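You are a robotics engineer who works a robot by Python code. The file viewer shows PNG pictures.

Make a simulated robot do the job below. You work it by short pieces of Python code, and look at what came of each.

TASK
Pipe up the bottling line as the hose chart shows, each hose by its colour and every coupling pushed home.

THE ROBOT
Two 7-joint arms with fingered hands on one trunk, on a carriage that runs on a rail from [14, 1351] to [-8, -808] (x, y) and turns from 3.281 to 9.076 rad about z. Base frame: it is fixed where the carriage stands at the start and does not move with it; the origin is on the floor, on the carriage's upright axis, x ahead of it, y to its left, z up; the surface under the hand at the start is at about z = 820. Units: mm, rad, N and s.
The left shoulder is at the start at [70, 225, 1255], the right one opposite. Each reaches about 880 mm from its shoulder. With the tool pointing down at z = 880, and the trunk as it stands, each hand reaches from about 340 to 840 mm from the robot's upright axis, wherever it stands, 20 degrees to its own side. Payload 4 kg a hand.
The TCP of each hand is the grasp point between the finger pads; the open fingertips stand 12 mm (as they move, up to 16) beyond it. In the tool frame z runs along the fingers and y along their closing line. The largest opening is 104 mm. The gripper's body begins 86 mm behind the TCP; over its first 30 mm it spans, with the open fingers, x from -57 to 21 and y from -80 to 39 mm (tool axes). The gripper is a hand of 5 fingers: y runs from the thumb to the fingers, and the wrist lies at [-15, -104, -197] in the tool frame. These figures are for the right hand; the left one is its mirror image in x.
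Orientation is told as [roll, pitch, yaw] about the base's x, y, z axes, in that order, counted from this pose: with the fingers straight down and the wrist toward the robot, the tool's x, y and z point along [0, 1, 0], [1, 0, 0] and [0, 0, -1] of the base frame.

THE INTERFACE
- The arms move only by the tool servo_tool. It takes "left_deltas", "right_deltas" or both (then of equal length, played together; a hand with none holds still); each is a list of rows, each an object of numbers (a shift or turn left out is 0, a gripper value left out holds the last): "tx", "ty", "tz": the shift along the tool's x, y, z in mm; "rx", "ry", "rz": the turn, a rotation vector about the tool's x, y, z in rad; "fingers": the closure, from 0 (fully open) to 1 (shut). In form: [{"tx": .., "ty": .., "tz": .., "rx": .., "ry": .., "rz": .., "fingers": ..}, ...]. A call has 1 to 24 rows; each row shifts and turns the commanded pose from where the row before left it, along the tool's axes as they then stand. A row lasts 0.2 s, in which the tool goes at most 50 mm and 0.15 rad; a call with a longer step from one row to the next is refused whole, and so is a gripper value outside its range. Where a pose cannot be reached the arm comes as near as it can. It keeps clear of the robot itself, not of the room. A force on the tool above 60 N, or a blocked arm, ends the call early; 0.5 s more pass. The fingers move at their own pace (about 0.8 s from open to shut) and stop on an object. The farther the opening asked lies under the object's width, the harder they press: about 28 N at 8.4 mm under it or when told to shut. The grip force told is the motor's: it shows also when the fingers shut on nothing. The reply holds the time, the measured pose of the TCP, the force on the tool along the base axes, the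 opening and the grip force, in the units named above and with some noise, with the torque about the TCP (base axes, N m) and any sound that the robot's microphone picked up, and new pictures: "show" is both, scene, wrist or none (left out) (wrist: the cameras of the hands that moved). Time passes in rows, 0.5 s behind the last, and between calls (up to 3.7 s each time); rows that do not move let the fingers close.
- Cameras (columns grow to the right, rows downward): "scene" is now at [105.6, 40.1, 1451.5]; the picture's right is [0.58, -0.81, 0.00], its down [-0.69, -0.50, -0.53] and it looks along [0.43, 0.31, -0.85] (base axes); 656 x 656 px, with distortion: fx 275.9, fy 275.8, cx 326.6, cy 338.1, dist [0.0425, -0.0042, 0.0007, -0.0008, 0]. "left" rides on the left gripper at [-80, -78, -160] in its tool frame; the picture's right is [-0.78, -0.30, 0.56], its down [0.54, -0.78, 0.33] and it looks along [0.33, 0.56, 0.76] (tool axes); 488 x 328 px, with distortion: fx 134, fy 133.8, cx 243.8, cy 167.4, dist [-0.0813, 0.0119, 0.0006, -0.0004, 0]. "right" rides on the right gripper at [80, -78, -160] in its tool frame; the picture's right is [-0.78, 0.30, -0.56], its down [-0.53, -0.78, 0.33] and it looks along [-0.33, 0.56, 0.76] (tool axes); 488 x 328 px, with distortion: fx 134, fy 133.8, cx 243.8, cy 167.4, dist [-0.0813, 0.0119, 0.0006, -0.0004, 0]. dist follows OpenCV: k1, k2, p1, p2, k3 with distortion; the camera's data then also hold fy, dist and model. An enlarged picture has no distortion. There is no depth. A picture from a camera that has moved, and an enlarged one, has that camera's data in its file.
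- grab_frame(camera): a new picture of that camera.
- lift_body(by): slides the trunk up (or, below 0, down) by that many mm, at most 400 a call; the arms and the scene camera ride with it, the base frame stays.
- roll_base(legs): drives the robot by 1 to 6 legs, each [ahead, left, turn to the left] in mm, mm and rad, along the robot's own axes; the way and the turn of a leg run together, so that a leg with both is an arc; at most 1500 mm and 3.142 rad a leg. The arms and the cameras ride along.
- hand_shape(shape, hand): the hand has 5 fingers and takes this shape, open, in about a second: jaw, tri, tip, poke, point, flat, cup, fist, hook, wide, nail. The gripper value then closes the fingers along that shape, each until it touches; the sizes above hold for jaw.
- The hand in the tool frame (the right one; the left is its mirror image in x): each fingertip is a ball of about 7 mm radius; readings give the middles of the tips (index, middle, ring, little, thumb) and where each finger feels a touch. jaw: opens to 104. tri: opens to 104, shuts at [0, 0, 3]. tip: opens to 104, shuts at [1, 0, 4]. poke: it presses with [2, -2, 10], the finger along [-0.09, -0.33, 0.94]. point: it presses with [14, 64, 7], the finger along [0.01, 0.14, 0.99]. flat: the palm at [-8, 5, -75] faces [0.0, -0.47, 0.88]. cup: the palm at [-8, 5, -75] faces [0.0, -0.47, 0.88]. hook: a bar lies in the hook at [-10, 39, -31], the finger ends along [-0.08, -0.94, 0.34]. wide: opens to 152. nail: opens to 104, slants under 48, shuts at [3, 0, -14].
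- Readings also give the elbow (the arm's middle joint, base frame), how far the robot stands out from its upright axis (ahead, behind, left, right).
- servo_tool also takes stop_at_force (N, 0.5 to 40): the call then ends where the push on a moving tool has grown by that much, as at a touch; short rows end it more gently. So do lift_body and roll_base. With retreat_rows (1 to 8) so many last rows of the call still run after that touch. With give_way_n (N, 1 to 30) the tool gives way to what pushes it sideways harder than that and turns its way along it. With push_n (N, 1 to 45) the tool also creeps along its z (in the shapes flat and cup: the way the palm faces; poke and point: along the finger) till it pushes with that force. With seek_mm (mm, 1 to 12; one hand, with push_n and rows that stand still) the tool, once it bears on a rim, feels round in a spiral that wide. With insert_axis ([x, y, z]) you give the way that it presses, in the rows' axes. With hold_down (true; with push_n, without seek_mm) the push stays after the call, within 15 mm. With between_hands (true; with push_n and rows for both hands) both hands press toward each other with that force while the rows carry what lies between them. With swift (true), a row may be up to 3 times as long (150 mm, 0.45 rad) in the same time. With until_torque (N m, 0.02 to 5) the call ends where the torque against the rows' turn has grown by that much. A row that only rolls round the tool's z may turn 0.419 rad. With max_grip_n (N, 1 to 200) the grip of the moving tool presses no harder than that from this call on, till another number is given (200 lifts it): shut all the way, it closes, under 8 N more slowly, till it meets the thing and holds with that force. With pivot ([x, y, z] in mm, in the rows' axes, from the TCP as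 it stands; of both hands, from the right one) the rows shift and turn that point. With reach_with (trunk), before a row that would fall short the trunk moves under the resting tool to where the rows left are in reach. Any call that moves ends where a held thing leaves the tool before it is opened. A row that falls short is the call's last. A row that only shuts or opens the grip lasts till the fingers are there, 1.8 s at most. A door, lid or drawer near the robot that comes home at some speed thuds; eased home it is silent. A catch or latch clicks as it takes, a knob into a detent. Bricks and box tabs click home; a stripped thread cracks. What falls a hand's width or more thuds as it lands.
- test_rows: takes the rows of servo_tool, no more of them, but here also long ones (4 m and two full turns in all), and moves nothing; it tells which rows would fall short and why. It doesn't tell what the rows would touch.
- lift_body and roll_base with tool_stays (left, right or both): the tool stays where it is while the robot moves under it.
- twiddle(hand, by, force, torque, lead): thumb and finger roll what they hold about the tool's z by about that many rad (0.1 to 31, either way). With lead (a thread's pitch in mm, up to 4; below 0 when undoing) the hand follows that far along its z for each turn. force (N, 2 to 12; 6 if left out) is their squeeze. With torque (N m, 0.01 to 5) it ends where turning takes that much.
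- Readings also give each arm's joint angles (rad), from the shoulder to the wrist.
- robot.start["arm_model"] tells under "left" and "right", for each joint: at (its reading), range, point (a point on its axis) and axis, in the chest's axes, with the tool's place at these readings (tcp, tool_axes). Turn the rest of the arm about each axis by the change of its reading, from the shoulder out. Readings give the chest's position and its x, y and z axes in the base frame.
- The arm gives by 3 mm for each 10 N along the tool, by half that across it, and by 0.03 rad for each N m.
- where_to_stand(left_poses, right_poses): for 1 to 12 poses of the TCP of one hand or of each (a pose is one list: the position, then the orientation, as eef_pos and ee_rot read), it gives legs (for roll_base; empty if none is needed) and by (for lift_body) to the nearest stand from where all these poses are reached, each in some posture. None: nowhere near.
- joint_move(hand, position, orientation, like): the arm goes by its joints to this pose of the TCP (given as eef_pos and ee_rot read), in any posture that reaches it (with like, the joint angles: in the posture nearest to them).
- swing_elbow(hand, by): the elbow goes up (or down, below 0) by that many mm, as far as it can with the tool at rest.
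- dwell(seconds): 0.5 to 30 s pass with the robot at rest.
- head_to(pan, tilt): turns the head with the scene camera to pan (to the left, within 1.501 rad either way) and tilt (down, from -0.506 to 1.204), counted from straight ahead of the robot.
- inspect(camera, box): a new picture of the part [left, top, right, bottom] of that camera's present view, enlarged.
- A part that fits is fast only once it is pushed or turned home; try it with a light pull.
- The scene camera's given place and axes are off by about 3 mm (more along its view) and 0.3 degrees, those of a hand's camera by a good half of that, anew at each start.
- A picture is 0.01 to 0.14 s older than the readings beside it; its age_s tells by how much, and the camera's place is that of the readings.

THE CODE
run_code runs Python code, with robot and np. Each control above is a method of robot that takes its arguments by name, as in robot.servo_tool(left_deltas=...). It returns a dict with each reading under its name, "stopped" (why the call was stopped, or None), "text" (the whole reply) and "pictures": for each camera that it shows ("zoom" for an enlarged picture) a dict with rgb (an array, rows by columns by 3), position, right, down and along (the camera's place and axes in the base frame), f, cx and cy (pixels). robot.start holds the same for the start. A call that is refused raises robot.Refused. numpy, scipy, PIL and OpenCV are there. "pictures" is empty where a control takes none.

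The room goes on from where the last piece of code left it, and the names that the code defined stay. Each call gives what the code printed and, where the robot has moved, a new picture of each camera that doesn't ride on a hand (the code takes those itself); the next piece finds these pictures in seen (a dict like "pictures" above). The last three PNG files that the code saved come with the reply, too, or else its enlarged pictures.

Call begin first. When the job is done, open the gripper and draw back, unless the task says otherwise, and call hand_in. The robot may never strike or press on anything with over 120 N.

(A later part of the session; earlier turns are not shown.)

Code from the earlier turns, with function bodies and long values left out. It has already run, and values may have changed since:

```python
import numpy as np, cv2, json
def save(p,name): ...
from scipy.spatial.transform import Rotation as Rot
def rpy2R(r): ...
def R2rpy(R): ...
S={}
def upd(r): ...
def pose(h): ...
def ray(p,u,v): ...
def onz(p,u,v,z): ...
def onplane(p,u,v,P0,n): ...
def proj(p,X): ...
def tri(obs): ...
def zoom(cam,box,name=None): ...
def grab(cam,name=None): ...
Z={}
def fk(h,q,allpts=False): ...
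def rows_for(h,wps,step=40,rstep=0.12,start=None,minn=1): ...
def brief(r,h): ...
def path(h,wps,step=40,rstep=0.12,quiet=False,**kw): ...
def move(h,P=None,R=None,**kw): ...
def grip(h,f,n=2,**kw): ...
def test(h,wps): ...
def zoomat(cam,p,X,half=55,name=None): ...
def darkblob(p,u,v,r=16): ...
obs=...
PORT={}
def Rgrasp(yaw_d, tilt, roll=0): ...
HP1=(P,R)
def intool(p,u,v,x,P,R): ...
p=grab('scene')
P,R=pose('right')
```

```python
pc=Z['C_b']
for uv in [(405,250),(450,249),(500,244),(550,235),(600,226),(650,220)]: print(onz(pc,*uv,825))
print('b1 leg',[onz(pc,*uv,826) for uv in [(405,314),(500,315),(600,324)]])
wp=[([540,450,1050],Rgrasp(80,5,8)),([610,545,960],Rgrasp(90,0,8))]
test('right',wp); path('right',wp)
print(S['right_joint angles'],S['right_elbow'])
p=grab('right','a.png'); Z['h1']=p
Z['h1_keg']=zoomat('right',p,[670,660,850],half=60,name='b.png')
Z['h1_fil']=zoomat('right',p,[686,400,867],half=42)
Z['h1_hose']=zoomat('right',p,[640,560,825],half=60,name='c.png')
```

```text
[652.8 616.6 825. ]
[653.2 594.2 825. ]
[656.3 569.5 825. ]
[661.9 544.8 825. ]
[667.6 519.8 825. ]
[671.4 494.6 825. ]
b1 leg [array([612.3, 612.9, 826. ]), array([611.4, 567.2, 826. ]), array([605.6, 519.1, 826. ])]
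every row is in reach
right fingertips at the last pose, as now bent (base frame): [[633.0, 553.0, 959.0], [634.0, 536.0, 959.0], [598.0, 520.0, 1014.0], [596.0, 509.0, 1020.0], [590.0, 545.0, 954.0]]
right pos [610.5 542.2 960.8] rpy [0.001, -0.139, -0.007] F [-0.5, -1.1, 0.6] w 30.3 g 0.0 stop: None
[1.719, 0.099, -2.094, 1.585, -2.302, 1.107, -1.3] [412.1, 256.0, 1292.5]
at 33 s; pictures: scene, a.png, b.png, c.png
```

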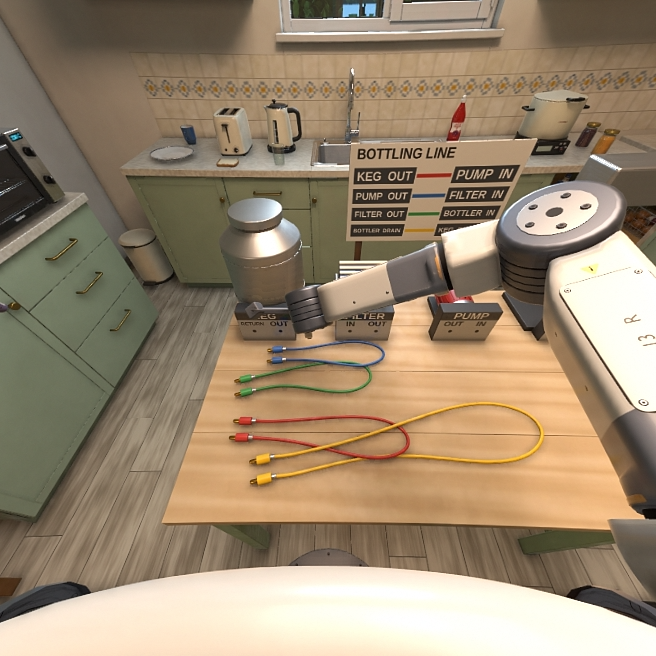

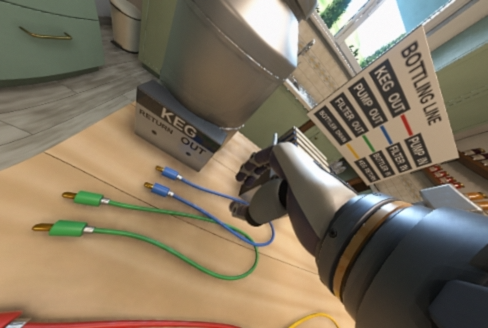

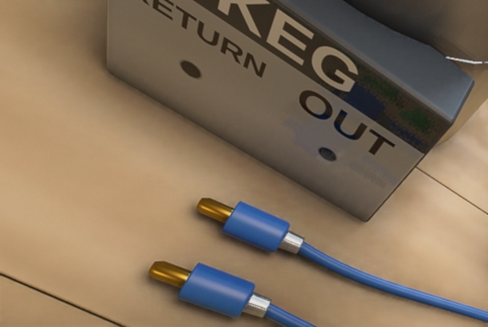

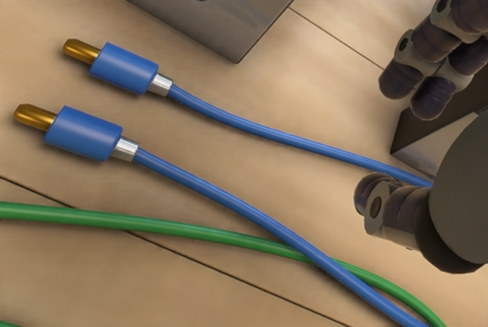

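```python
h=Z['h1_keg']
for k,uv,c in [('KEG_RET',(191,69),(270,351)),('KEG_OUT',(327,153),(425,351))]:
    a=(h,)+darkblob(h,*uv,r=16)[:2]; b=(Z['C_keg'],)+darkblob(Z['C_keg'],*c)[:2]
    print(k,a[1:],tri([a,b]),PORT[k])
print('corner',tri([(h,366,221),(Z['C_keg'],516,407)]))
print('b2 ferrule end',tri([(h,300,246),(Z['C_keg'],457,459)]),'tip',tri([(h,197,204),(Z['C_keg'],346,466)]))
hh=Z['h1_hose']
for uv in [(172,92),(220,116),(260,131),(300,143),(340,156),(380,169)]: print(onz(hh,*uv,825))
print(onz(hh,240,62,821),onz(hh,392,152,821))
```

```text
KEG_RET (np.float64(190.4212962962963), np.float64(69.0462962962963)) (array([684.3, 708.2, 871.3]), [2.1, 2.1]) [690.3 708.  866.4]
KEG_OUT (np.float64(326.9815950920245), np.float64(153.66871165644173)) (array([702.5, 636.7, 848.3]), [1.6, 1.6]) [689.1 631.8 866.8]
corner (array([702.6, 593.6, 804.8]), [1.3, 1.3])
b2 ferrule end (array([657.3, 619.9, 817.4]), [1.7, 1.7]) tip (array([644.9, 673.1, 828.5]), [2.3, 2.3])
[651.2 618.9 825. ]
[652.  589.6 825. ]
[655.6 564.8 825. ]
[661.2 538.9 825. ]
[666.7 510.6 825. ]
[672.6 479.8 825. ]
[692.7 594.6 821. ] [691.4 472.2 821. ]
at 33 s; pictures: none, as the robot has not moved
```

```python
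Rp=Rgrasp(97,0,0)
path('right',[([650,541,930],Rp),([660.5,541,880],Rp)],step=20)
move('right',[660.5,541,850],Rp,step=10)
Z['h2']=zoom('right',[150,110,330,250],'a.png')
r=move('right',[660.5,541,826],Rp,step=2,stop_at_force=3)
print(r['text'])
Z['h3']=zoom('right',[190,140,300,230],'b.png')
```

```text
right pos [661.7 542.9 878.5] rpy [0.004, 0.001, 0.127] F [0.0, 0.3, -0.4] w 30.3 g 0.1 stop: None
right pos [659.4 543.  851.2] rpy [-0.005, 0.004, 0.118] F [-0.1, -0.5, 0.1] w 30.3 g 0.0 stop: None
right pos [661.8 541.5 830.6] rpy [-0.001, 0.0, 0.123] F [0.2, -0.5, 1.4] w 30.7 g 0.2 stop: stopped in row 13 (right hand): the force on the tool changed by as much as was asked; the commanded pose now lies on the row's line, as far along as the tool got
    right_touch: [-, [-12.4, 19.8, 12.1], -, -, -]
time_s: 38.9
left_eef_pos: [401.7, 1000.1, 1166.3]
left_ee_rot: [0.0, -0.002, -0.011]
left_contact_force: [-0.1, -0.9, 1.3]
left_moment: [0.01, 0.0, 0.01]
left_gripper_width: 103.8
left_gripper_force: 0.1
left_shape: jaw
left_fingertips: [[-6.4, 58.4, 2.6], [10.5, 59.2, 4.4], [28.1, 59.9, -0.4], [42.2, 57.1, -18.9], [-0.3, -58.9, 1.9]]
left_joint angles: [-0.354, 1.237, 1.028, 2.032, 1.414, -1.651, 0.171]
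left_elbow: [58.2, 1050.6, 1155.7]
right_eef_pos: [661.8, 541.5, 830.6]
right_ee_rot: [-0.001, 0.0, 0.123]
right_contact_force: [0.2, -0.5, 1.4]
right_moment: [0.0, 0.0, 0.01]
right_gripper_width: 30.7
right_gripper_force: 0.2
right_shape: tri
right_fingertips: [[8.0, 21.1, 3.7], [-8.9, 22.9, 3.8], [-24.7, -7.4, -54.6], [-35.9, -7.9, -61.9], [-0.3, -22.5, 3.6]]
right_touch: [-, [-12.4, 19.8, 12.1], -, -, -]
right_joint angles: [1.428, 0.028, -2.093, 1.098, -2.218, 0.782, -1.712]
right_elbow: [408.5, 282.1, 1188.1]
right joints allow a turn about the tool's z of: [1.047, -0.524]
trunk travel left (down, up): [-743.0, 197.0]
robot x, y, heading: [7.2, 498.1, -0.011]
stands out: [717.0, 228.0, 1070.0, 1530.0]
chest position: [5.4, 501.2, 1247.3]
chest axes: [[1.0, -0.0094, 0.0002], [0.0094, 1.0, 0.0], [-0.0002, 0.0, 1.0]]
head pan, tilt: [0.002, 0.848]
stopped in row 13 (right hand): the force on the tool changed by as much as was asked; the commanded pose now lies on the row's line, as far along as the tool got
at 39 s; pictures: scene, a.png, b.png
```

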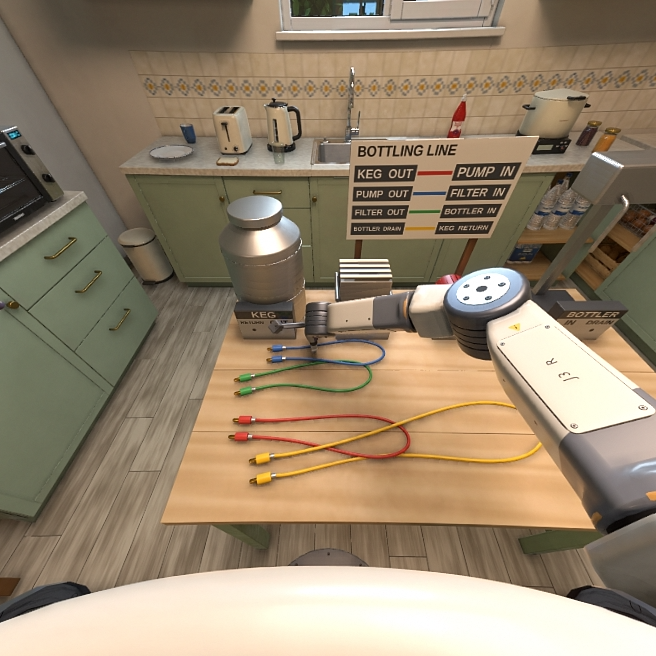

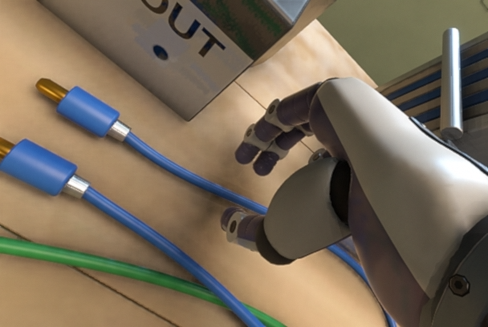

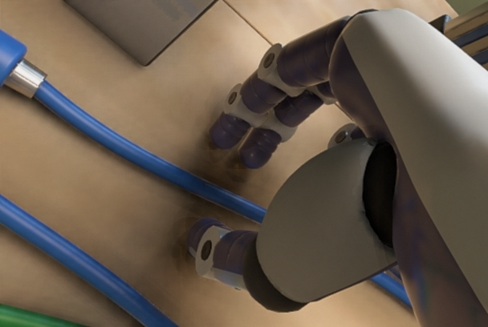

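```python
def rel(h,d=(0,0,0),rv=(0,0,0),n=1,tail=0,quiet=False,**kw):
    P,R=pose(h)
    t=R.T@np.array(d,float)/n; w=R.T@np.array(rv,float)/n
    rows=[dict(tx=float(t[0]),ty=float(t[1]),tz=float(t[2]),rx=float(w[0]),ry=float(w[1]),rz=float(w[2])) for _ in range(n)]+[{}]*tail
    r=upd(robot.servo_tool(**{h+'_deltas':rows},**kw))
    if not quiet or r['stopped']: brief(r,h)
    return r
rel('right',(0,0,0.8))
grip('right',1.0,n=3,max_grip_n=10); print(S['right_fingertips'])
zoom('right',[190,140,300,230],'a.png')
rel('right',(0,0,30),n=4,tail=2)
zoom('right',[120,90,330,250],'b.png')
```

```text
right pos [661.8 541.5 830.6] rpy [0.0, 0.0, 0.123] F [0.0, 0.5, 0.4] w 30.7 g 0.1 stop: None
    right_touch: [-, [-13.1, 19.6, 12.6], -, -, -]
right pos [661.9 540.  834.5] rpy [0.0, -0.002, 0.123] F [1.1, 0.6, 2.8] w 0.0 g 9.8 stop: None
[[10.2, 3.0, 3.4], [-8.1, 5.7, 6.6], [-24.7, -7.4, -54.6], [-35.9, -7.9, -61.9], [1.7, -10.7, 4.6]]
right pos [661.3 540.9 862.1] rpy [0.0, 0.0, 0.123] F [0.4, 0.9, -0.8] w 0.0 g 10.1 stop: None
at 43 s; pictures: scene, a.png, b.png
```

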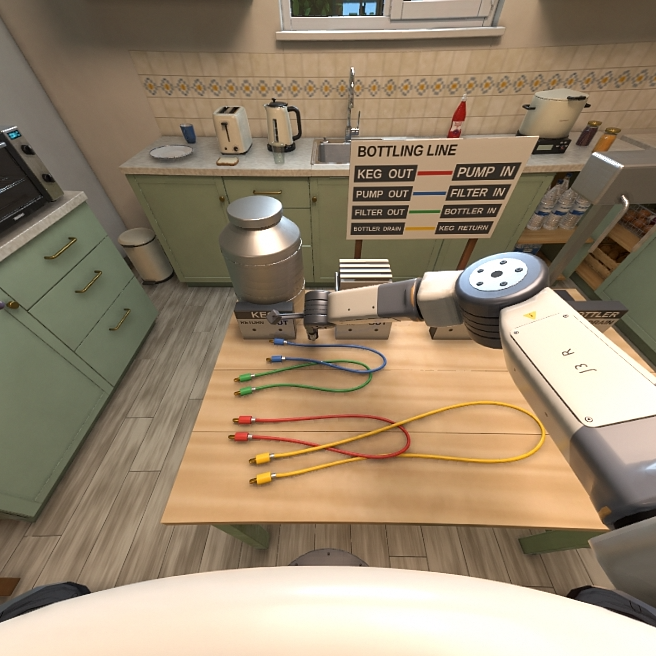

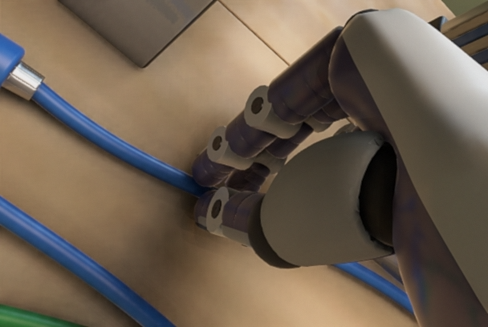

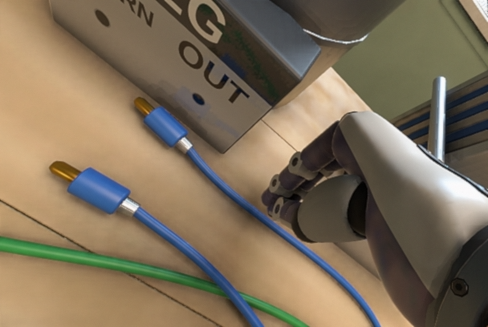

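```python
rel('right',(-20,0,50),n=4,tail=2)
p=grab('scene'); Z['D_b']=zoomat('scene',p,[620,520,830],half=75,name='a.png')
ph=grab('right'); Z['D_h']=zoomat('right',ph,[650,590,825],half=70,name='b.png')
```

```text
right pos [640.4 539.4 910.8] rpy [0.0, 0.0, 0.123] F [0.2, 0.2, 0.5] w 0.0 g 10.4 stop: None
at 47 s; pictures: scene, a.png, b.png
```

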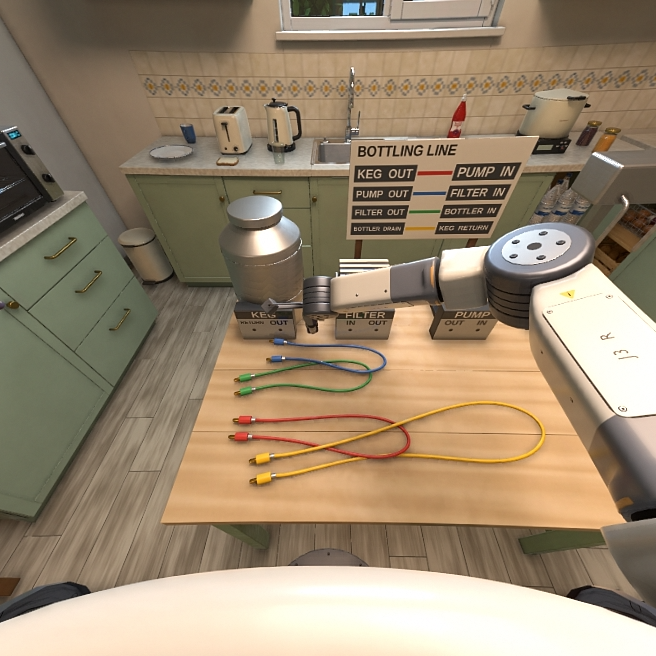

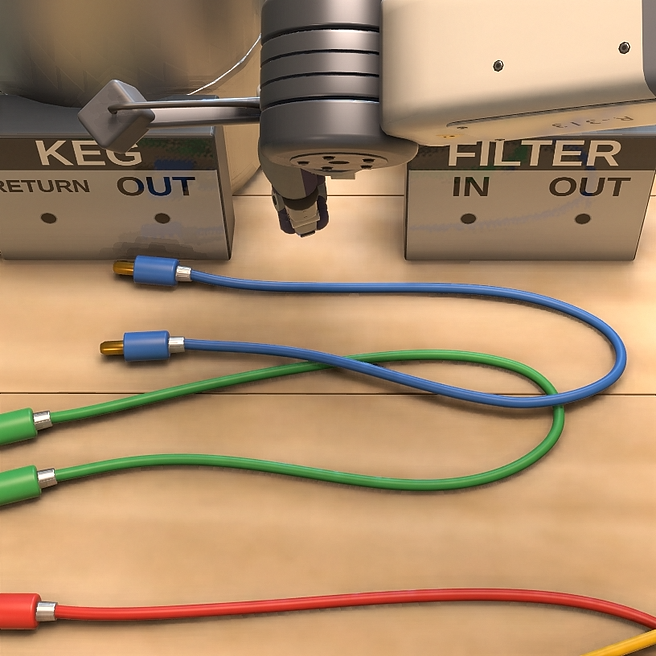

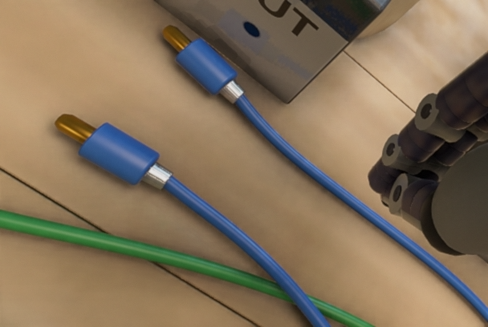

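```python
d=Z['D_b']
print('blue',[onz(d,*uv,824)[:2] for uv in [(500,291),(550,299),(590,316),(613,340),(622,365),(608,386),(560,400)]])
print('green',[onz(d,*uv,824)[:2] for uv in [(450,354),(500,361),(540,376),(558,400)]])
print('b2',onz(d,113,268,830),onz(d,190,275,830),'b1',onz(d,100,348,830),onz(d,184,344,830))
grip('right',0.70,max_grip_n=200)
wp=[([590,470,960],Rgrasp(60,10)),([610,365,900],Rgrasp(0,15))]
test('right',wp); path('right',wp)
print(S['right_joint angles'],S['right_elbow'])
ph=grab('right','a.png'); Z['h4']=zoomat('right',ph,[630,380,850],half=70,name='b.png')
```

```text
blue [array([657.4, 404.7]), array([650.2, 371.5]), array([635.3, 346.5]), array([615.1, 334. ]), array([594.9, 331.1]), array([578.5, 342.4]), array([568. , 374.2])]
green [array([604.6, 441.5]), array([598.7, 409.5]), array([586.6, 384.9]), array([568. , 375.4])]
b2 [674.9 668.4 830. ] [668.2 615.3 830. ] b1 [606.7 668.  830. ] [609.5 614.  830. ]
right pos [640.3 539.6 910.6] rpy [0.0, 0.0, 0.123] F [0.5, -0.7, -0.6] w 32.0 g 0.1 stop: None
every row is in reach
right fingertips at the last pose, as now bent (base frame): [[621.0, 343.0, 899.0], [604.0, 343.0, 895.0], [573.0, 372.0, 948.0], [560.0, 373.0, 951.0], [612.0, 389.0, 898.0]]
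right pos [611.8 365.8 901.2] rpy [0.267, 0.006, -1.567] F [0.6, 0.5, 0.3] w 32.0 g 0.0 stop: None
[1.463, 0.253, -1.902, 1.384, -2.07, 1.716, -0.283] [403.5, 205.5, 1205.5]
at 54 s; pictures: scene, a.png, b.png
```

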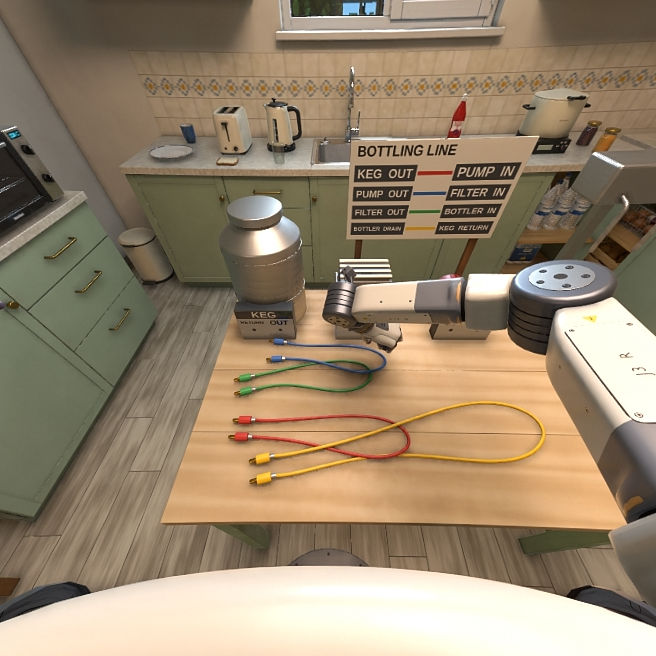

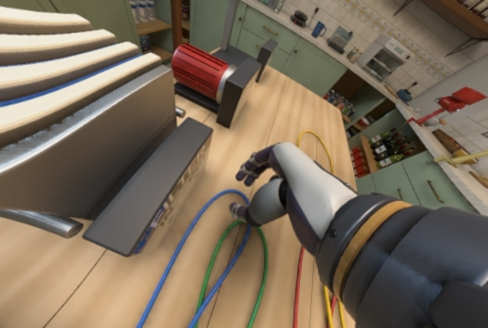

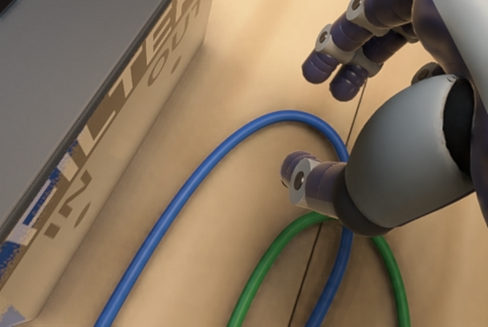

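```python
Rp=Rgrasp(0,12,7)
move('right',[613,336,852],Rp,step=15)
r=rel('right',(0,0,-24),n=12,stop_at_force=2.5)
zoom('right',[170,130,320,250],'a.png')
rel('right',(0,0,1.0))
rel('right',(-6,-60,0),n=8,tail=1,stop_at_force=6)
zoom('right',[120,130,330,328],'b.png')
```

```text
right pos [613.7 334.2 850.7] rpy [0.208, -0.123, -1.572] F [-0.2, 0.3, -0.4] w 32.0 g 0.2 stop: None
right pos [611.9 335.6 834.9] rpy [0.208, -0.121, -1.572] F [-0.5, 0.0, 0.8] w 32.2 g 0.1 stop: stopped in row 10 (right hand): the force on the tool changed by as much as was asked; the commanded pose now lies on the row's line, as far along as the tool got
right pos [612.7 335.8 836.4] rpy [0.208, -0.123, -1.572] F [0.3, 1.0, -0.5] w 31.9 g 0.0 stop: None
right pos [606.9 274.7 837.2] rpy [0.208, -0.123, -1.572] F [-0.3, 0.3, -0.1] w 32.1 g 0.0 stop: None
at 61 s; pictures: scene, a.png, b.png
```

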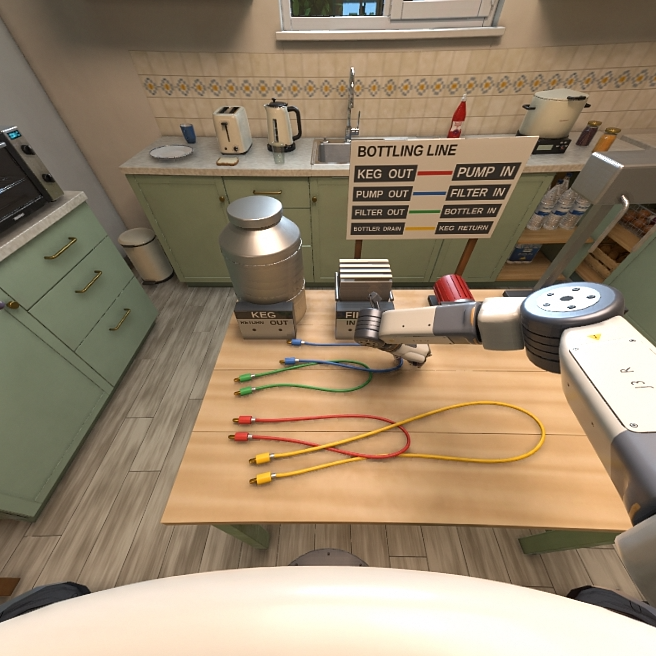

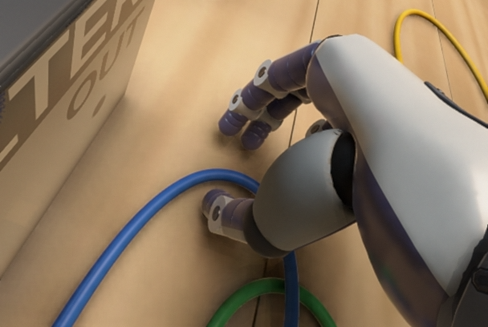

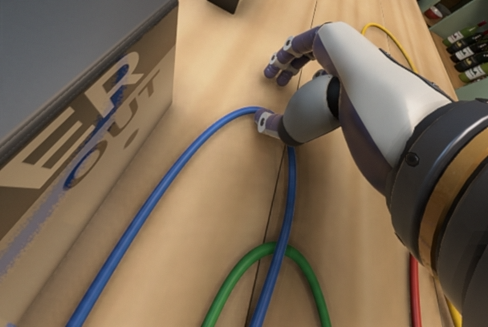

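```python
rel('right',(-6,-58,0),n=8,tail=1,stop_at_force=6)
p=grab('scene'); Z['E_b']=zoomat('scene',p,[620,520,830],half=55,name='a.png')
```

```text
right pos [601.  217.6 838.9] rpy [0.208, -0.123, -1.572] F [-0.1, 1.0, 1.1] w 30.9 g 0.2 stop: None
at 64 s; pictures: scene, a.png
```

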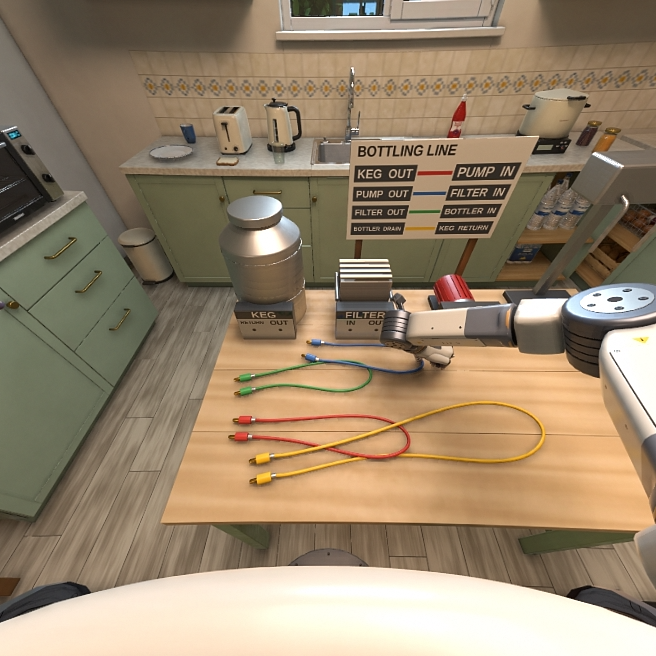

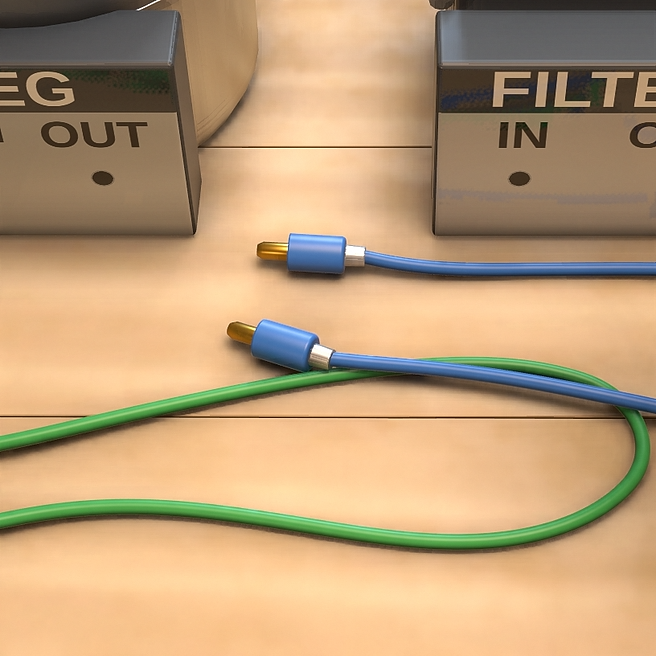

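```python
def circ(C,d,r,n=40):
    a=np.cross(d,[0,0,1.]); a/=np.linalg.norm(a); b=np.cross(d,a); t=np.linspace(0,2*np.pi,n,endpoint=False)
    return C+r*(np.outer(np.cos(t),a)+np.outer(np.sin(t),b))
PARTS=[[(-15,8.5),(-13.5,10),(13.5,10),(15,8.5)],[(15,4.6),(27,4.6),(30.5,3)],[(-25,5),(-15,5.5)]]
def hulls(p,C,d):
    return [cv2.convexHull(proj(p,np.vstack([circ(C+s*d,d,r) for s,r in part])).astype(np.float32))[:,0] for part in PARTS]
def overlay(p,plugs=(),pts=(),name='o.png',k=2,holes=()):
    im=cv2.resize(p['rgb'],None,fx=k,fy=k,interpolation=cv2.INTER_CUBIC).copy()
    f=lambda a:np.round(((np.array(a)+0.5)*k-0.5)*16).astype(np.int32)
    for C,d in plugs:
        for H in hulls(p,np.array(C,float),np.array(d,float)): cv2.polylines(im,[f(H)],True,(255,0,255),1,cv2.LINE_AA,4)
    for X in holes: cv2.polylines(im,[f(proj(p,circ(np.array(X,float),np.array([1.,0,0]),5.4)))],True,(0,255,255),1,cv2.LINE_AA,4)
    for X in pts: cv2.circle(im,tuple(int(a) for a in f(proj(p,X)[0])),40,(0,255,255),-1,cv2.LINE_AA,4)
    save(im,name)
def plug2(p,tip,tail,z=830):
    a=onz(p,*tip,z); b=onz(p,*tail,z); d=(a-b)/np.linalg.norm(a-b); C=(a+b)/2-2.75*d
    print('plug',C,'heading %.1f len %.1f'%(np.degrees(np.arctan2(d[1],d[0])),np.linalg.norm(a-b)))
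    return C,d
B2=plug2(Z['E_b'],(257,250),(365,256)); B1=plug2(Z['E_b'],(228,329),(333,359))
overlay(Z['E_b'],[B2,B1],name='a.png')
rel('right',(0,4,0)); rel('right',(0,0,60),n=4)
wp=[([590,350,940],Rgrasp(30,15)),([640,520,900],Rgrasp(88,18,8))]
test('right',wp); path('right',wp)
print(S['right_joint angles'],S['right_elbow'])
ph=grab('right'); Z['h5']=zoomat('right',ph,[650,540,840],half=60)
overlay(Z['h5'],[B2,B1],name='b.png')
```

```text
plug [668.9 527.5 830. ] heading 85.4 len 54.2
plug [611.3 541.2 830. ] heading 70.1 len 53.9
right pos [603.  223.2 837. ] rpy [0.208, -0.123, -1.572] F [-0.3, -0.5, 0.9] w 30.9 g 0.0 stop: None
right pos [601.6 222.5 896.5] rpy [0.208, -0.123, -1.572] F [-0.2, -0.4, -0.2] w 30.9 g 0.0 stop: None
every row is in reach
right fingertips at the last pose, as now bent (base frame): [[661.0, 529.0, 903.0], [663.0, 511.0, 897.0], [625.0, 479.0, 944.0], [623.0, 467.0, 947.0], [616.0, 521.0, 894.0]]
right pos [637.7 517.8 899.3] rpy [0.306, -0.137, -0.034] F [-0.7, 0.3, -0.2] w 30.9 g 0.1 stop: None
[1.524, 0.281, -2.098, 1.525, -2.635, 0.78, -1.084] [401.7, 194.8, 1232.4]
at 69 s; pictures: scene, a.png, b.png
```

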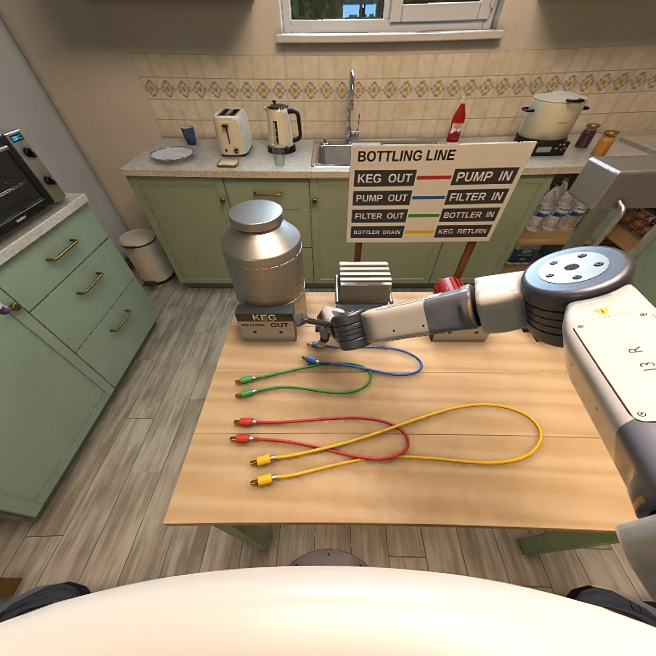

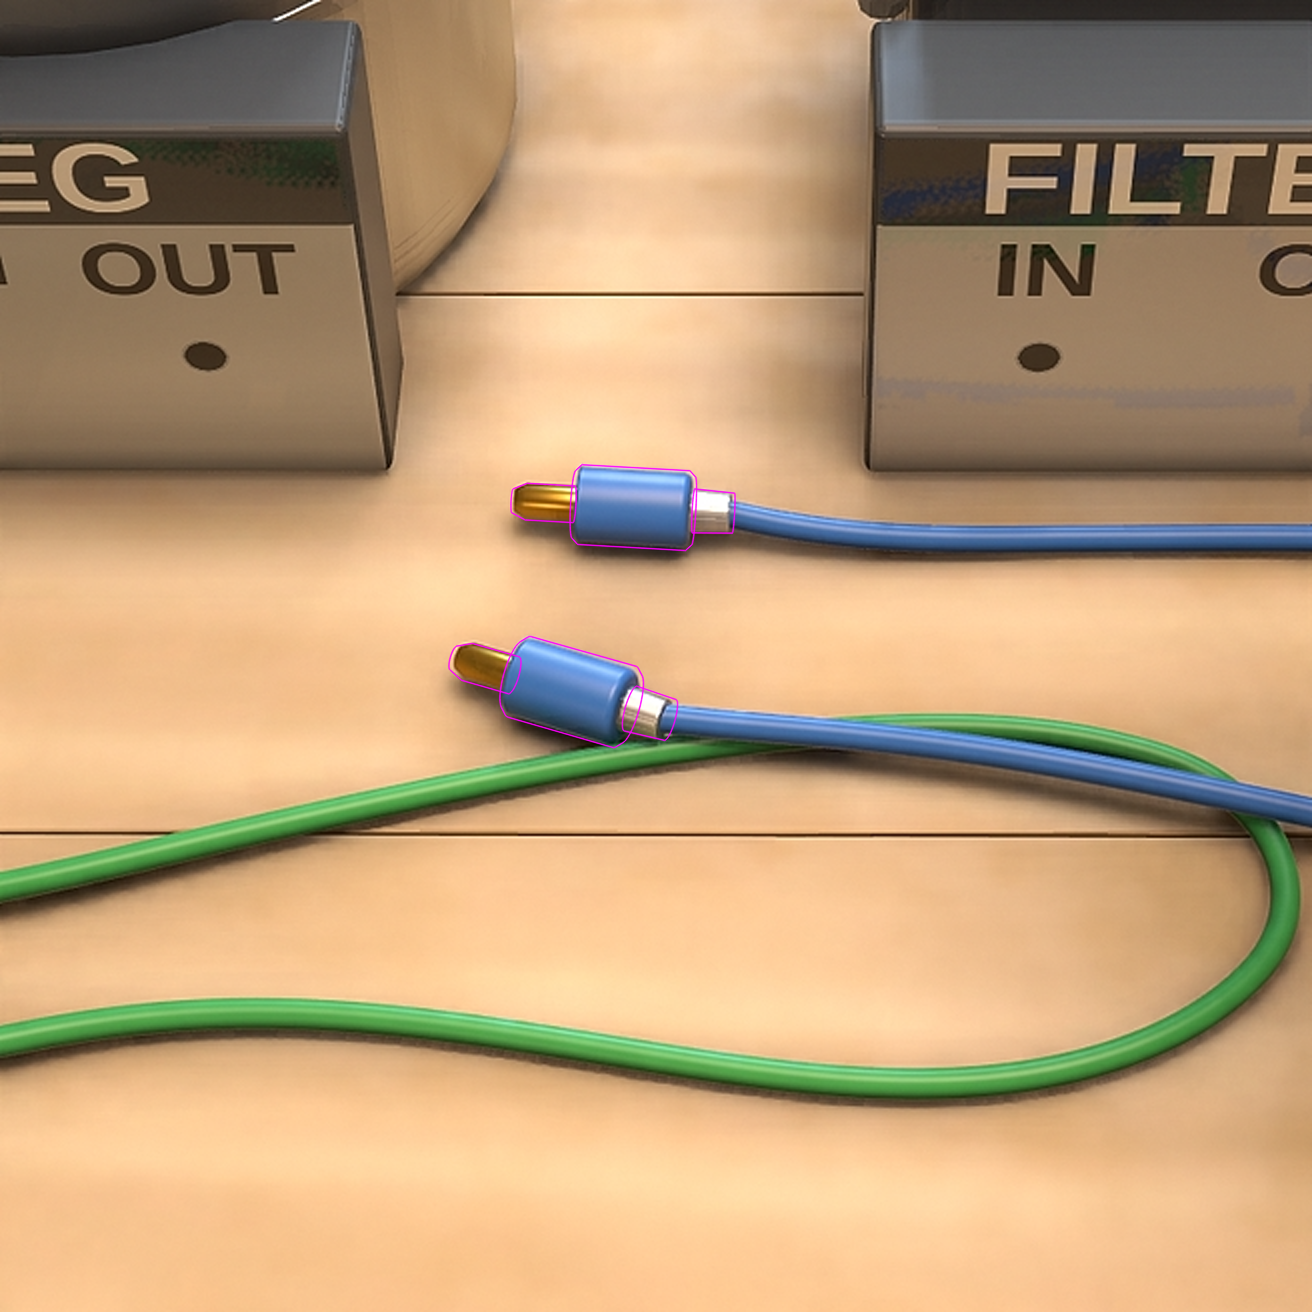

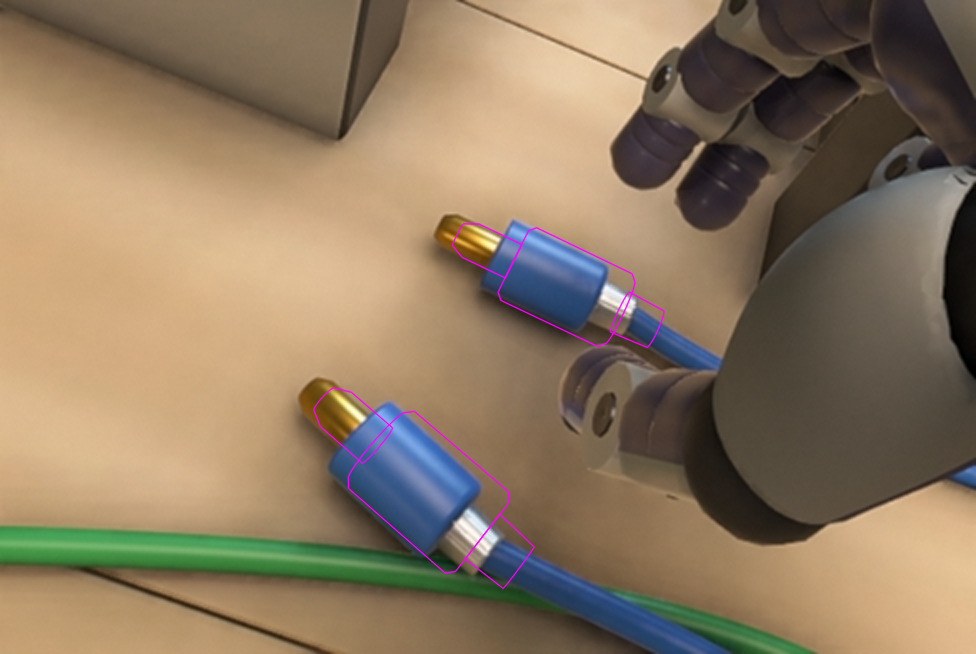

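```python
print([grab('right')['position'].tolist() for _ in range(3)])
print([robot.dwell(seconds=0.5)['right_eef_pos'] for _ in range(4)])
PORT['BOT_IN']=np.array([676.3,-172.2,869.6]); PORT['BOT_DR']=np.array([675.6,-248.3,869.6])
CAL=[]
def calshots(names,cam='right'):
    ph=grab(cam)
    for k in names:
        u,v=proj(ph,PORT[k])[0]
        c=np.array([ph['right'],ph['down'],ph['along']])@(PORT[k]-ph['position'])
        if c[2]>30 and 30<u<458 and 25<v<303:
            z=zoomat(cam,ph,PORT[k],half=41); CAL.append((k,z))
calshots(['KEG_OUT','KEG_RET'])
for P,R in [([540,480,900],Rgrasp(70,25,0)),([560,330,900],Rgrasp(75,20,0)),([570,400,880],Rgrasp(30,25,0)),([600,400,875],Rgrasp(0,25,0)),([530,330,875],Rgrasp(0,35,0)),([540,150,880],Rgrasp(20,25,0)),([590,100,875],Rgrasp(0,25,0))]:
    move('right',P,R,quiet=True); upd(robot.dwell(seconds=0.5))
    calshots([k for k in PORT if abs(PORT[k][1]-P[1]-70)<200])
print(len(CAL))
def sheet(ims,name,cols=5):
    h,w=ims[0].shape[:2]; rows=(len(ims)+cols-1)//cols
    o=np.zeros((rows*h,cols*w,3),np.uint8)
    for i,m in enumerate(ims): o[i//cols*h:(i//cols+1)*h,i%cols*w:(i%cols+1)*w]=m
    save(o,name)
ims=[]
for i,(k,z) in enumerate(CAL):
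    im=z['rgb'].copy(); u,v=proj(z,PORT[k])[0]; cv2.circle(im,(int(u),int(v)),3,(0,255,255),-1); cv2.putText(im,f'{i} {k}',(5,30),0,1,(255,255,0),2)
    ims.append(cv2.resize(im,None,fx=0.6,fy=0.6,interpolation=cv2.INTER_AREA))
sheet(ims,'a.png')
```

```text
[[539.4, 551.0, 1063.2], [539.4, 551.0, 1063.2], [539.4, 551.0, 1063.2]]
[[637.7, 517.6, 899.5], [637.6, 517.5, 899.5], [637.6, 517.5, 899.6], [637.6, 517.5, 899.6]]
18
at 84 s; pictures: scene, a.png
```

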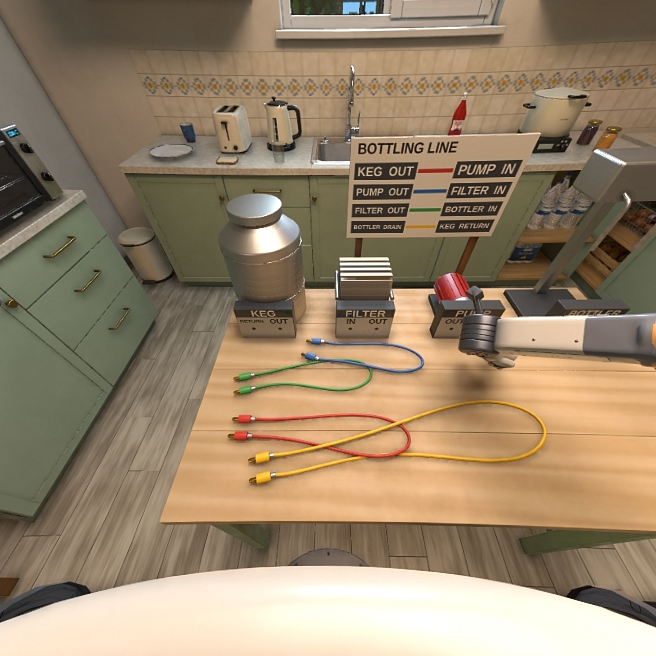

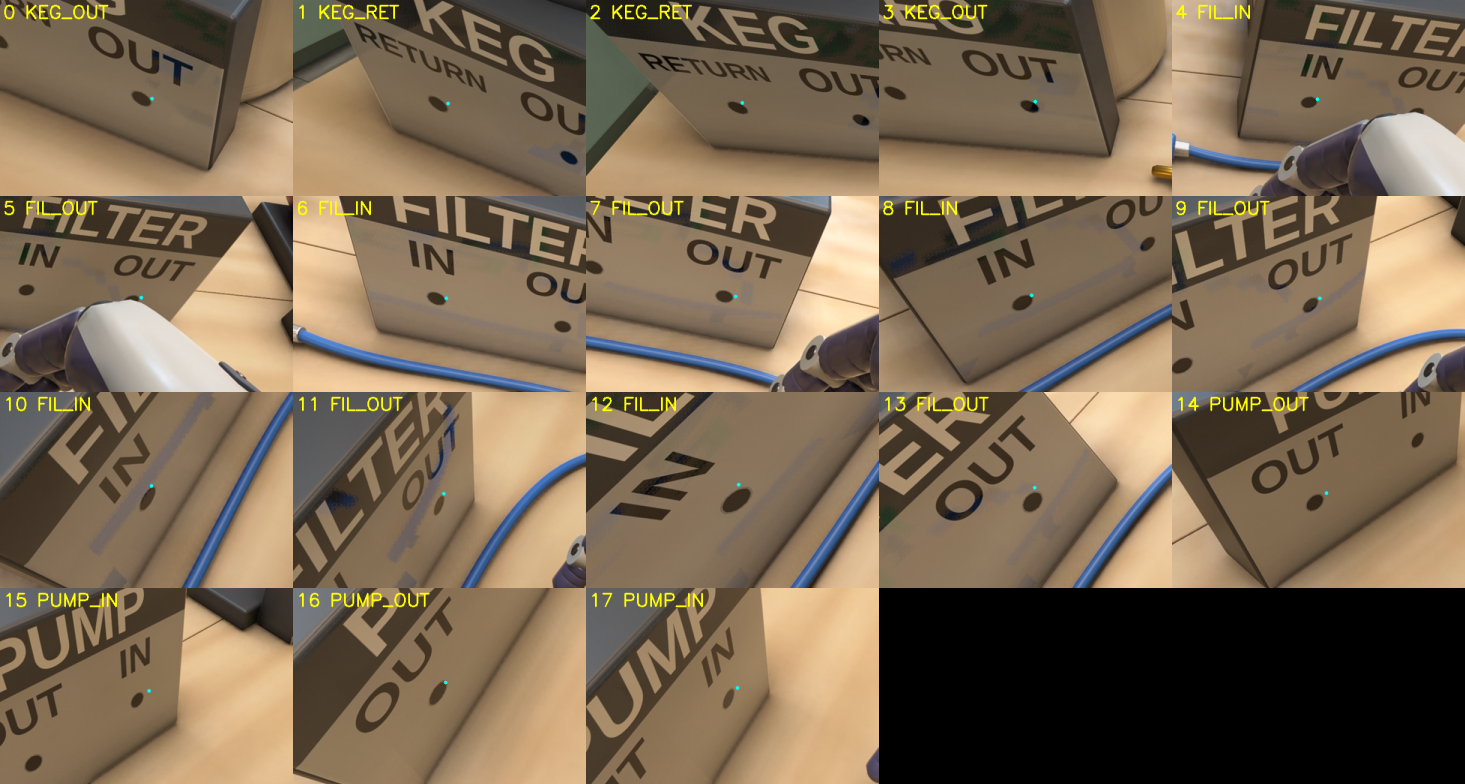

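```python
from scipy.optimize import least_squares
def findhole(z,u,v,r=40):
    g=cv2.GaussianBlur(z['rgb'].astype(np.float32).mean(2),(0,0),1.0)
    H,W=g.shape; u=int(u);v=int(v)
    x0,y0=max(u-r,0),max(v-r,0); w=g[y0:v+r+1,x0:u+r+1]
    bg=np.median(w); m=(w<bg*0.78).astype(np.uint8)
    n,lab,st,c=cv2.connectedComponentsWithStats(m)
    best=None
    for k in range(1,n):
        if st[k,4]<40: continue
        dd=np.hypot(c[k][0]+x0-u,c[k][1]+y0-v)
        if best is None or dd<best[0]: best=(dd,k)
    k=best[1]
    cn=max(cv2.findContours((lab==k).astype(np.uint8),cv2.RETR_EXTERNAL,cv2.CHAIN_APPROX_NONE)[0],key=len)
    e=cv2.fitEllipse(cn)
    return e[0][0]+x0,e[0][1]+y0
OBS=[]
for i,(k,z) in enumerate(CAL):
    if i==5: continue
    u,v=proj(z,PORT[k])[0]; uu,vv=findhole(z,u-10,v+8); OBS.append(('right',k,z,uu,vv,'C'))
OBS.append(('right','KEG_RET',Z['h1_keg'],190.4,69.0,'C')); OBS.append(('right','KEG_OUT',Z['h1_keg'],327,153.7,'C'))
obs['BOT_IN']=[('B_bot',199,361),('C_bot',226,366)]; obs['BOT_DR']=[('B_bot',355,362),('C_bot',385,366)]
for k,o in obs.items():
    for n,u,v in o: OBS.append(('scene',k,Z[n])+darkblob(Z[n],u,v)[:2]+('C' if n[0]=='C' else 'A',))
def corr(p,dt,dr):
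    M=np.array([p['right'],p['down'],p['along']],float).T
    q=dict(p); q['position']=np.array(p['position'])+M@dt
    M2=M@Rot.from_rotvec(dr).as_matrix(); q['right'],q['down'],q['along']=M2.T
    return q
keys=list(PORT)
def solve(OBS,verbose=True):
    def res(x,show=False):
        cc={'right':(x[0:3],x[3:6]/1000),'scene':(x[6:9],x[9:12]/1000),'left':(x[12:15],x[15:18]/1000)}
        X=dict(zip(keys,x[18:].reshape(-1,3))); out=[]
        for cam,k,z,u,v,b in OBS:
            q=corr(z,*cc[cam]); o,d=ray(q,u,v); e=(X[k]-o)-d*np.dot(X[k]-o,d)
            out+=list(e/(0.35 if cam!='scene' else 0.6))
            if show: print(cam,k,b,np.round(e,2).tolist())
        out+=list(x[0:3]/1.8)+list(x[3:6]/3)+list(x[6:9]/3)+list(x[9:12]/5)+list(x[12:15]/1.8)+list(x[15:18]/3)
        zs=np.array([X[k][2] for k in keys]); out+=list((zs-zs.mean())/0.3)
        return np.array(out)
    x0=np.r_[np.zeros(18),np.concatenate([PORT[k] for k in keys])]
    s=least_squares(res,x0,loss='soft_l1'); x=s.x
    if verbose: res(x,True)
    return {'right':(x[0:3],x[3:6]/1000),'scene':(x[6:9],x[9:12]/1000),'left':(x[12:15],x[15:18]/1000)},dict(zip(keys,x[18:].reshape(-1,3)))
CC,PX=solve(OBS)
print({k:(a,b*1000) for k,(a,b) in CC.items()}); print(PX)
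```

```text
right KEG_OUT C [0.34, -0.36, 0.1]
right KEG_RET C [0.54, -0.55, -0.04]
right KEG_RET C [-0.03, 0.34, 0.3]
right KEG_OUT C [0.02, 0.59, 0.37]
right FIL_IN C [0.96, 1.12, 0.56]
right FIL_IN C [-0.26, -0.13, -0.28]
right FIL_OUT C [0.0, -0.13, 0.01]
right FIL_IN C [-0.31, -0.09, -0.23]
right FIL_OUT C [-0.11, 0.07, -0.13]
right FIL_IN C [-0.16, 0.13, -0.1]
right FIL_OUT C [-0.12, 0.23, -0.2]
right FIL_IN C [0.26, -0.87, 0.15]
right FIL_OUT C [0.16, -0.56, 0.31]
right PUMP_OUT C [-0.25, -1.0, 0.21]
right PUMP_IN C [-0.46, -1.26, 0.63]
right PUMP_OUT C [0.12, 0.99, -0.14]
right PUMP_IN C [0.16, 0.62, -0.29]
right KEG_RET C [-0.46, 0.17, -0.27]
right KEG_OUT C [-0.47, 0.07, -0.34]
scene KEG_RET A [0.24, -0.29, -0.1]
scene KEG_RET C [-0.11, 0.01, -0.09]
scene KEG_OUT A [0.19, -0.32, -0.14]
scene KEG_OUT C [-0.17, -0.13, -0.18]
scene FIL_IN A [0.27, -0.17, 0.16]
scene FIL_IN A [-0.16, 0.24, 0.03]
scene FIL_IN C [-0.02, 0.19, -0.04]
scene FIL_OUT A [0.33, -0.07, 0.28]
scene FIL_OUT A [-0.16, 0.25, -0.0]
scene FIL_OUT C [0.07, 0.38, -0.03]
scene PUMP_OUT A [-0.02, -0.03, -0.02]
scene PUMP_OUT C [0.13, 0.11, 0.06]
scene PUMP_IN A [0.01, 0.09, 0.02]
scene PUMP_IN C [0.21, 0.16, 0.07]
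scene BOT_IN A [-0.07, -0.07, -0.05]
scene BOT_IN C [0.07, 0.07, -0.01]
scene BOT_DR A [-0.1, -0.06, -0.07]
scene BOT_DR C [0.1, 0.06, 0.01]
{'right': (array([ 0.4,  2.2, -0.8]), array([ 2.6, -3.9,  4.6])), 'scene': (array([ 0. , -0.1,  3.6]), array([-1.6, -7.4,  0.6])), 'left': (array([ 0., -0.,  0.]), array([-0., -0., -0.]))}
{'KEG_RET': array([688.5, 713.7, 864. ]), 'KEG_OUT': array([687.6, 637.5, 863.9]), 'FIL_IN': array([685.7, 433.8, 864. ]), 'FIL_OUT': array([685. , 357.9, 863.9]), 'PUMP_OUT': array([682.9, 143.6, 863.9]), 'PUMP_IN': array([682.1,  67.5, 863.9]), 'BOT_IN': array([ 679.4, -166.6,  863.9]), 'BOT_DR': array([ 678.6, -242.7,  863.9])}
at 84 s; pictures: none, as the robot has not moved
```

```python
PORT=dict(PX)
def zoom(cam,box,name=None):
    p=corr(robot.inspect(camera=cam,box=[int(b) for b in box])['pictures']['zoom'],*CC[cam])
    if name: save(p,name)
    return p
def grab(cam,name=None):
    p=corr(robot.grab_frame(camera=cam)['pictures'][cam],*CC[cam])
    if name: save(p,name)
    return p
PARTS=[[(-14,8.3),(-12.5,9.8),(13,9.8),(14,8.8)],[(14,4.6),(26,4.6),(29.5,2.8)],[(-24,4.8),(-14,5.2)]]
from scipy.optimize import minimize
from scipy.ndimage import map_coordinates
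def dvec(yaw,pit=0):
    a,b=np.radians([yaw,pit]); return np.array([np.cos(a)*np.cos(b),np.sin(a)*np.cos(b),np.sin(b)])
def edgepts(p,C,d,n=(70,36,0)):
    Hs=hulls(p,C,d); out=[]
    for i,H in enumerate(Hs):
        if n[i]==0: continue
        Hc=np.vstack([H,H[:1]]); s=np.r_[0,np.cumsum(np.linalg.norm(np.diff(Hc,axis=0),axis=1))]
        t=(np.arange(n[i])+.5)/n[i]*s[-1]
        f=lambda t:np.stack([np.interp(t%s[-1],s,Hc[:,0]),np.interp(t%s[-1],s,Hc[:,1])],1)
        q=f(t); tg=f(t+1)-f(t-1); nn=np.stack([tg[:,1],-tg[:,0]],1); nn/=np.linalg.norm(nn,axis=1)[:,None]
        nn*=np.sign(((q-H.mean(0))*nn).sum(1))[:,None]
        for a,b in zip(q,nn):
            if all(cv2.pointPolygonTest(G.astype(np.float32),(float(a[0]),float(a[1])),True)<-1.5 for j,G in enumerate(Hs) if j!=i): out.append((a,b,i))
    return out
def fitplug(pics,C,d,free='xyh',iters=(10,7,5,3,3),verbose=True,prior=None):
    C=np.array(C,float); yaw=np.degrees(np.arctan2(d[1],d[0])); pit=np.degrees(np.arcsin(d[2]))
    x=np.r_[C,yaw,pit]; idx=['xyzhp'.index(c) for c in free]
    labs=[cv2.GaussianBlur(cv2.cvtColor(p['rgb'],cv2.COLOR_RGB2LAB).astype(np.float32)*np.array([0.5,1,1],np.float32),(0,0),0.8) for p in pics]
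    for rad in iters:
        data=[]
        for p,lab in zip(pics,labs):
            E=edgepts(p,x[:3],dvec(x[3],x[4])); pts=[]
            t=np.arange(-rad-1,rad+1.01,0.5)
            for a,nn,i in E:
                q=a+np.outer(t,nn)
                if q.min()<1 or q[:,0].max()>lab.shape[1]-2 or q[:,1].max()>lab.shape[0]-2: continue
                v=np.stack([map_coordinates(lab[...,c],[q[:,1],q[:,0]],order=1) for c in range(3)],1)
                g=np.linalg.norm(v[4:]-v[:-4],axis=1); j=np.argmax(g*(1-0.3*(t[2:-2]/rad)**2))
                if g[j]>6 and 0<j<len(g)-1: pts.append((a+nn*t[2:-2][j],i,min(g[j],20)/20))
            data.append(pts)
        def res(y):
            xx=x.copy(); xx[idx]=y; out=[]
            for p,pts in zip(pics,data):
                Hs=hulls(p,xx[:3],dvec(xx[3],xx[4]))
                out+=[w*cv2.pointPolygonTest(Hs[i].astype(np.float32),(float(a[0]),float(a[1])),True) for a,i,w in pts]
            if prior is not None: out+=list(prior(xx[:3],dvec(xx[3],xx[4])))
            return np.array(out)
        y0=x[idx].copy()
        s=least_squares(lambda dy:res(y0+dy-100),np.full(len(idx),100.),loss='cauchy',f_scale=max(1,rad/4),diff_step=1e-3)
        x[idx]=y0+s.x-100
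    if verbose: print('fit',x[:3],'yaw %.1f pitch %.1f'%(x[3],x[4]),'med res %.2f n %d'%(np.median(np.abs(s.fun)),len(s.fun)))
    return x[:3].copy(),dvec(x[3],x[4])
p=grab('scene'); zs=zoomat('scene',p,[640,530,830],half=55)
B2=fitplug([zs],[667,533,829.5],dvec(86)); B1=fitplug([zs],[610,547,829.5],dvec(70))
overlay(zs,[B2,B1],name='a.png',k=1.5)
wp=[([570,300,930],Rgrasp(30,20)),([645,525,890],Rgrasp(86,20,6))]
path('right',wp); upd(robot.dwell(seconds=0.5))
ph=grab('right'); zh=zoomat('right',ph,[650,545,840],half=50)
B2h=fitplug([zh],*B2); B1h=fitplug([zh],*B1); fitplug([zh,zs],*B2,free='xyzhp')
overlay(zh,[B2h,B1h],name='b.png')
```

```text
fit [668.  533.4 829.5] yaw 84.8 pitch 0.0 med res 0.50 n 78
fit [610.4 546.8 829.5] yaw 68.1 pitch 0.0 med res 0.48 n 74
right pos [646.8 524.7 886.9] rpy [0.339, -0.101, -0.07] F [0.2, 0.5, 0.0] w 30.9 g 0.1 stop: None
fit [667.8 532.2 829.5] yaw 84.7 pitch 0.0 med res 0.46 n 80
fit [610.4 545.7 829.5] yaw 67.4 pitch 0.0 med res 0.53 n 69
fit [667.8 532.5 829.5] yaw 85.3 pitch 1.3 med res 0.52 n 160
at 88 s; pictures: scene, a.png, b.png
```

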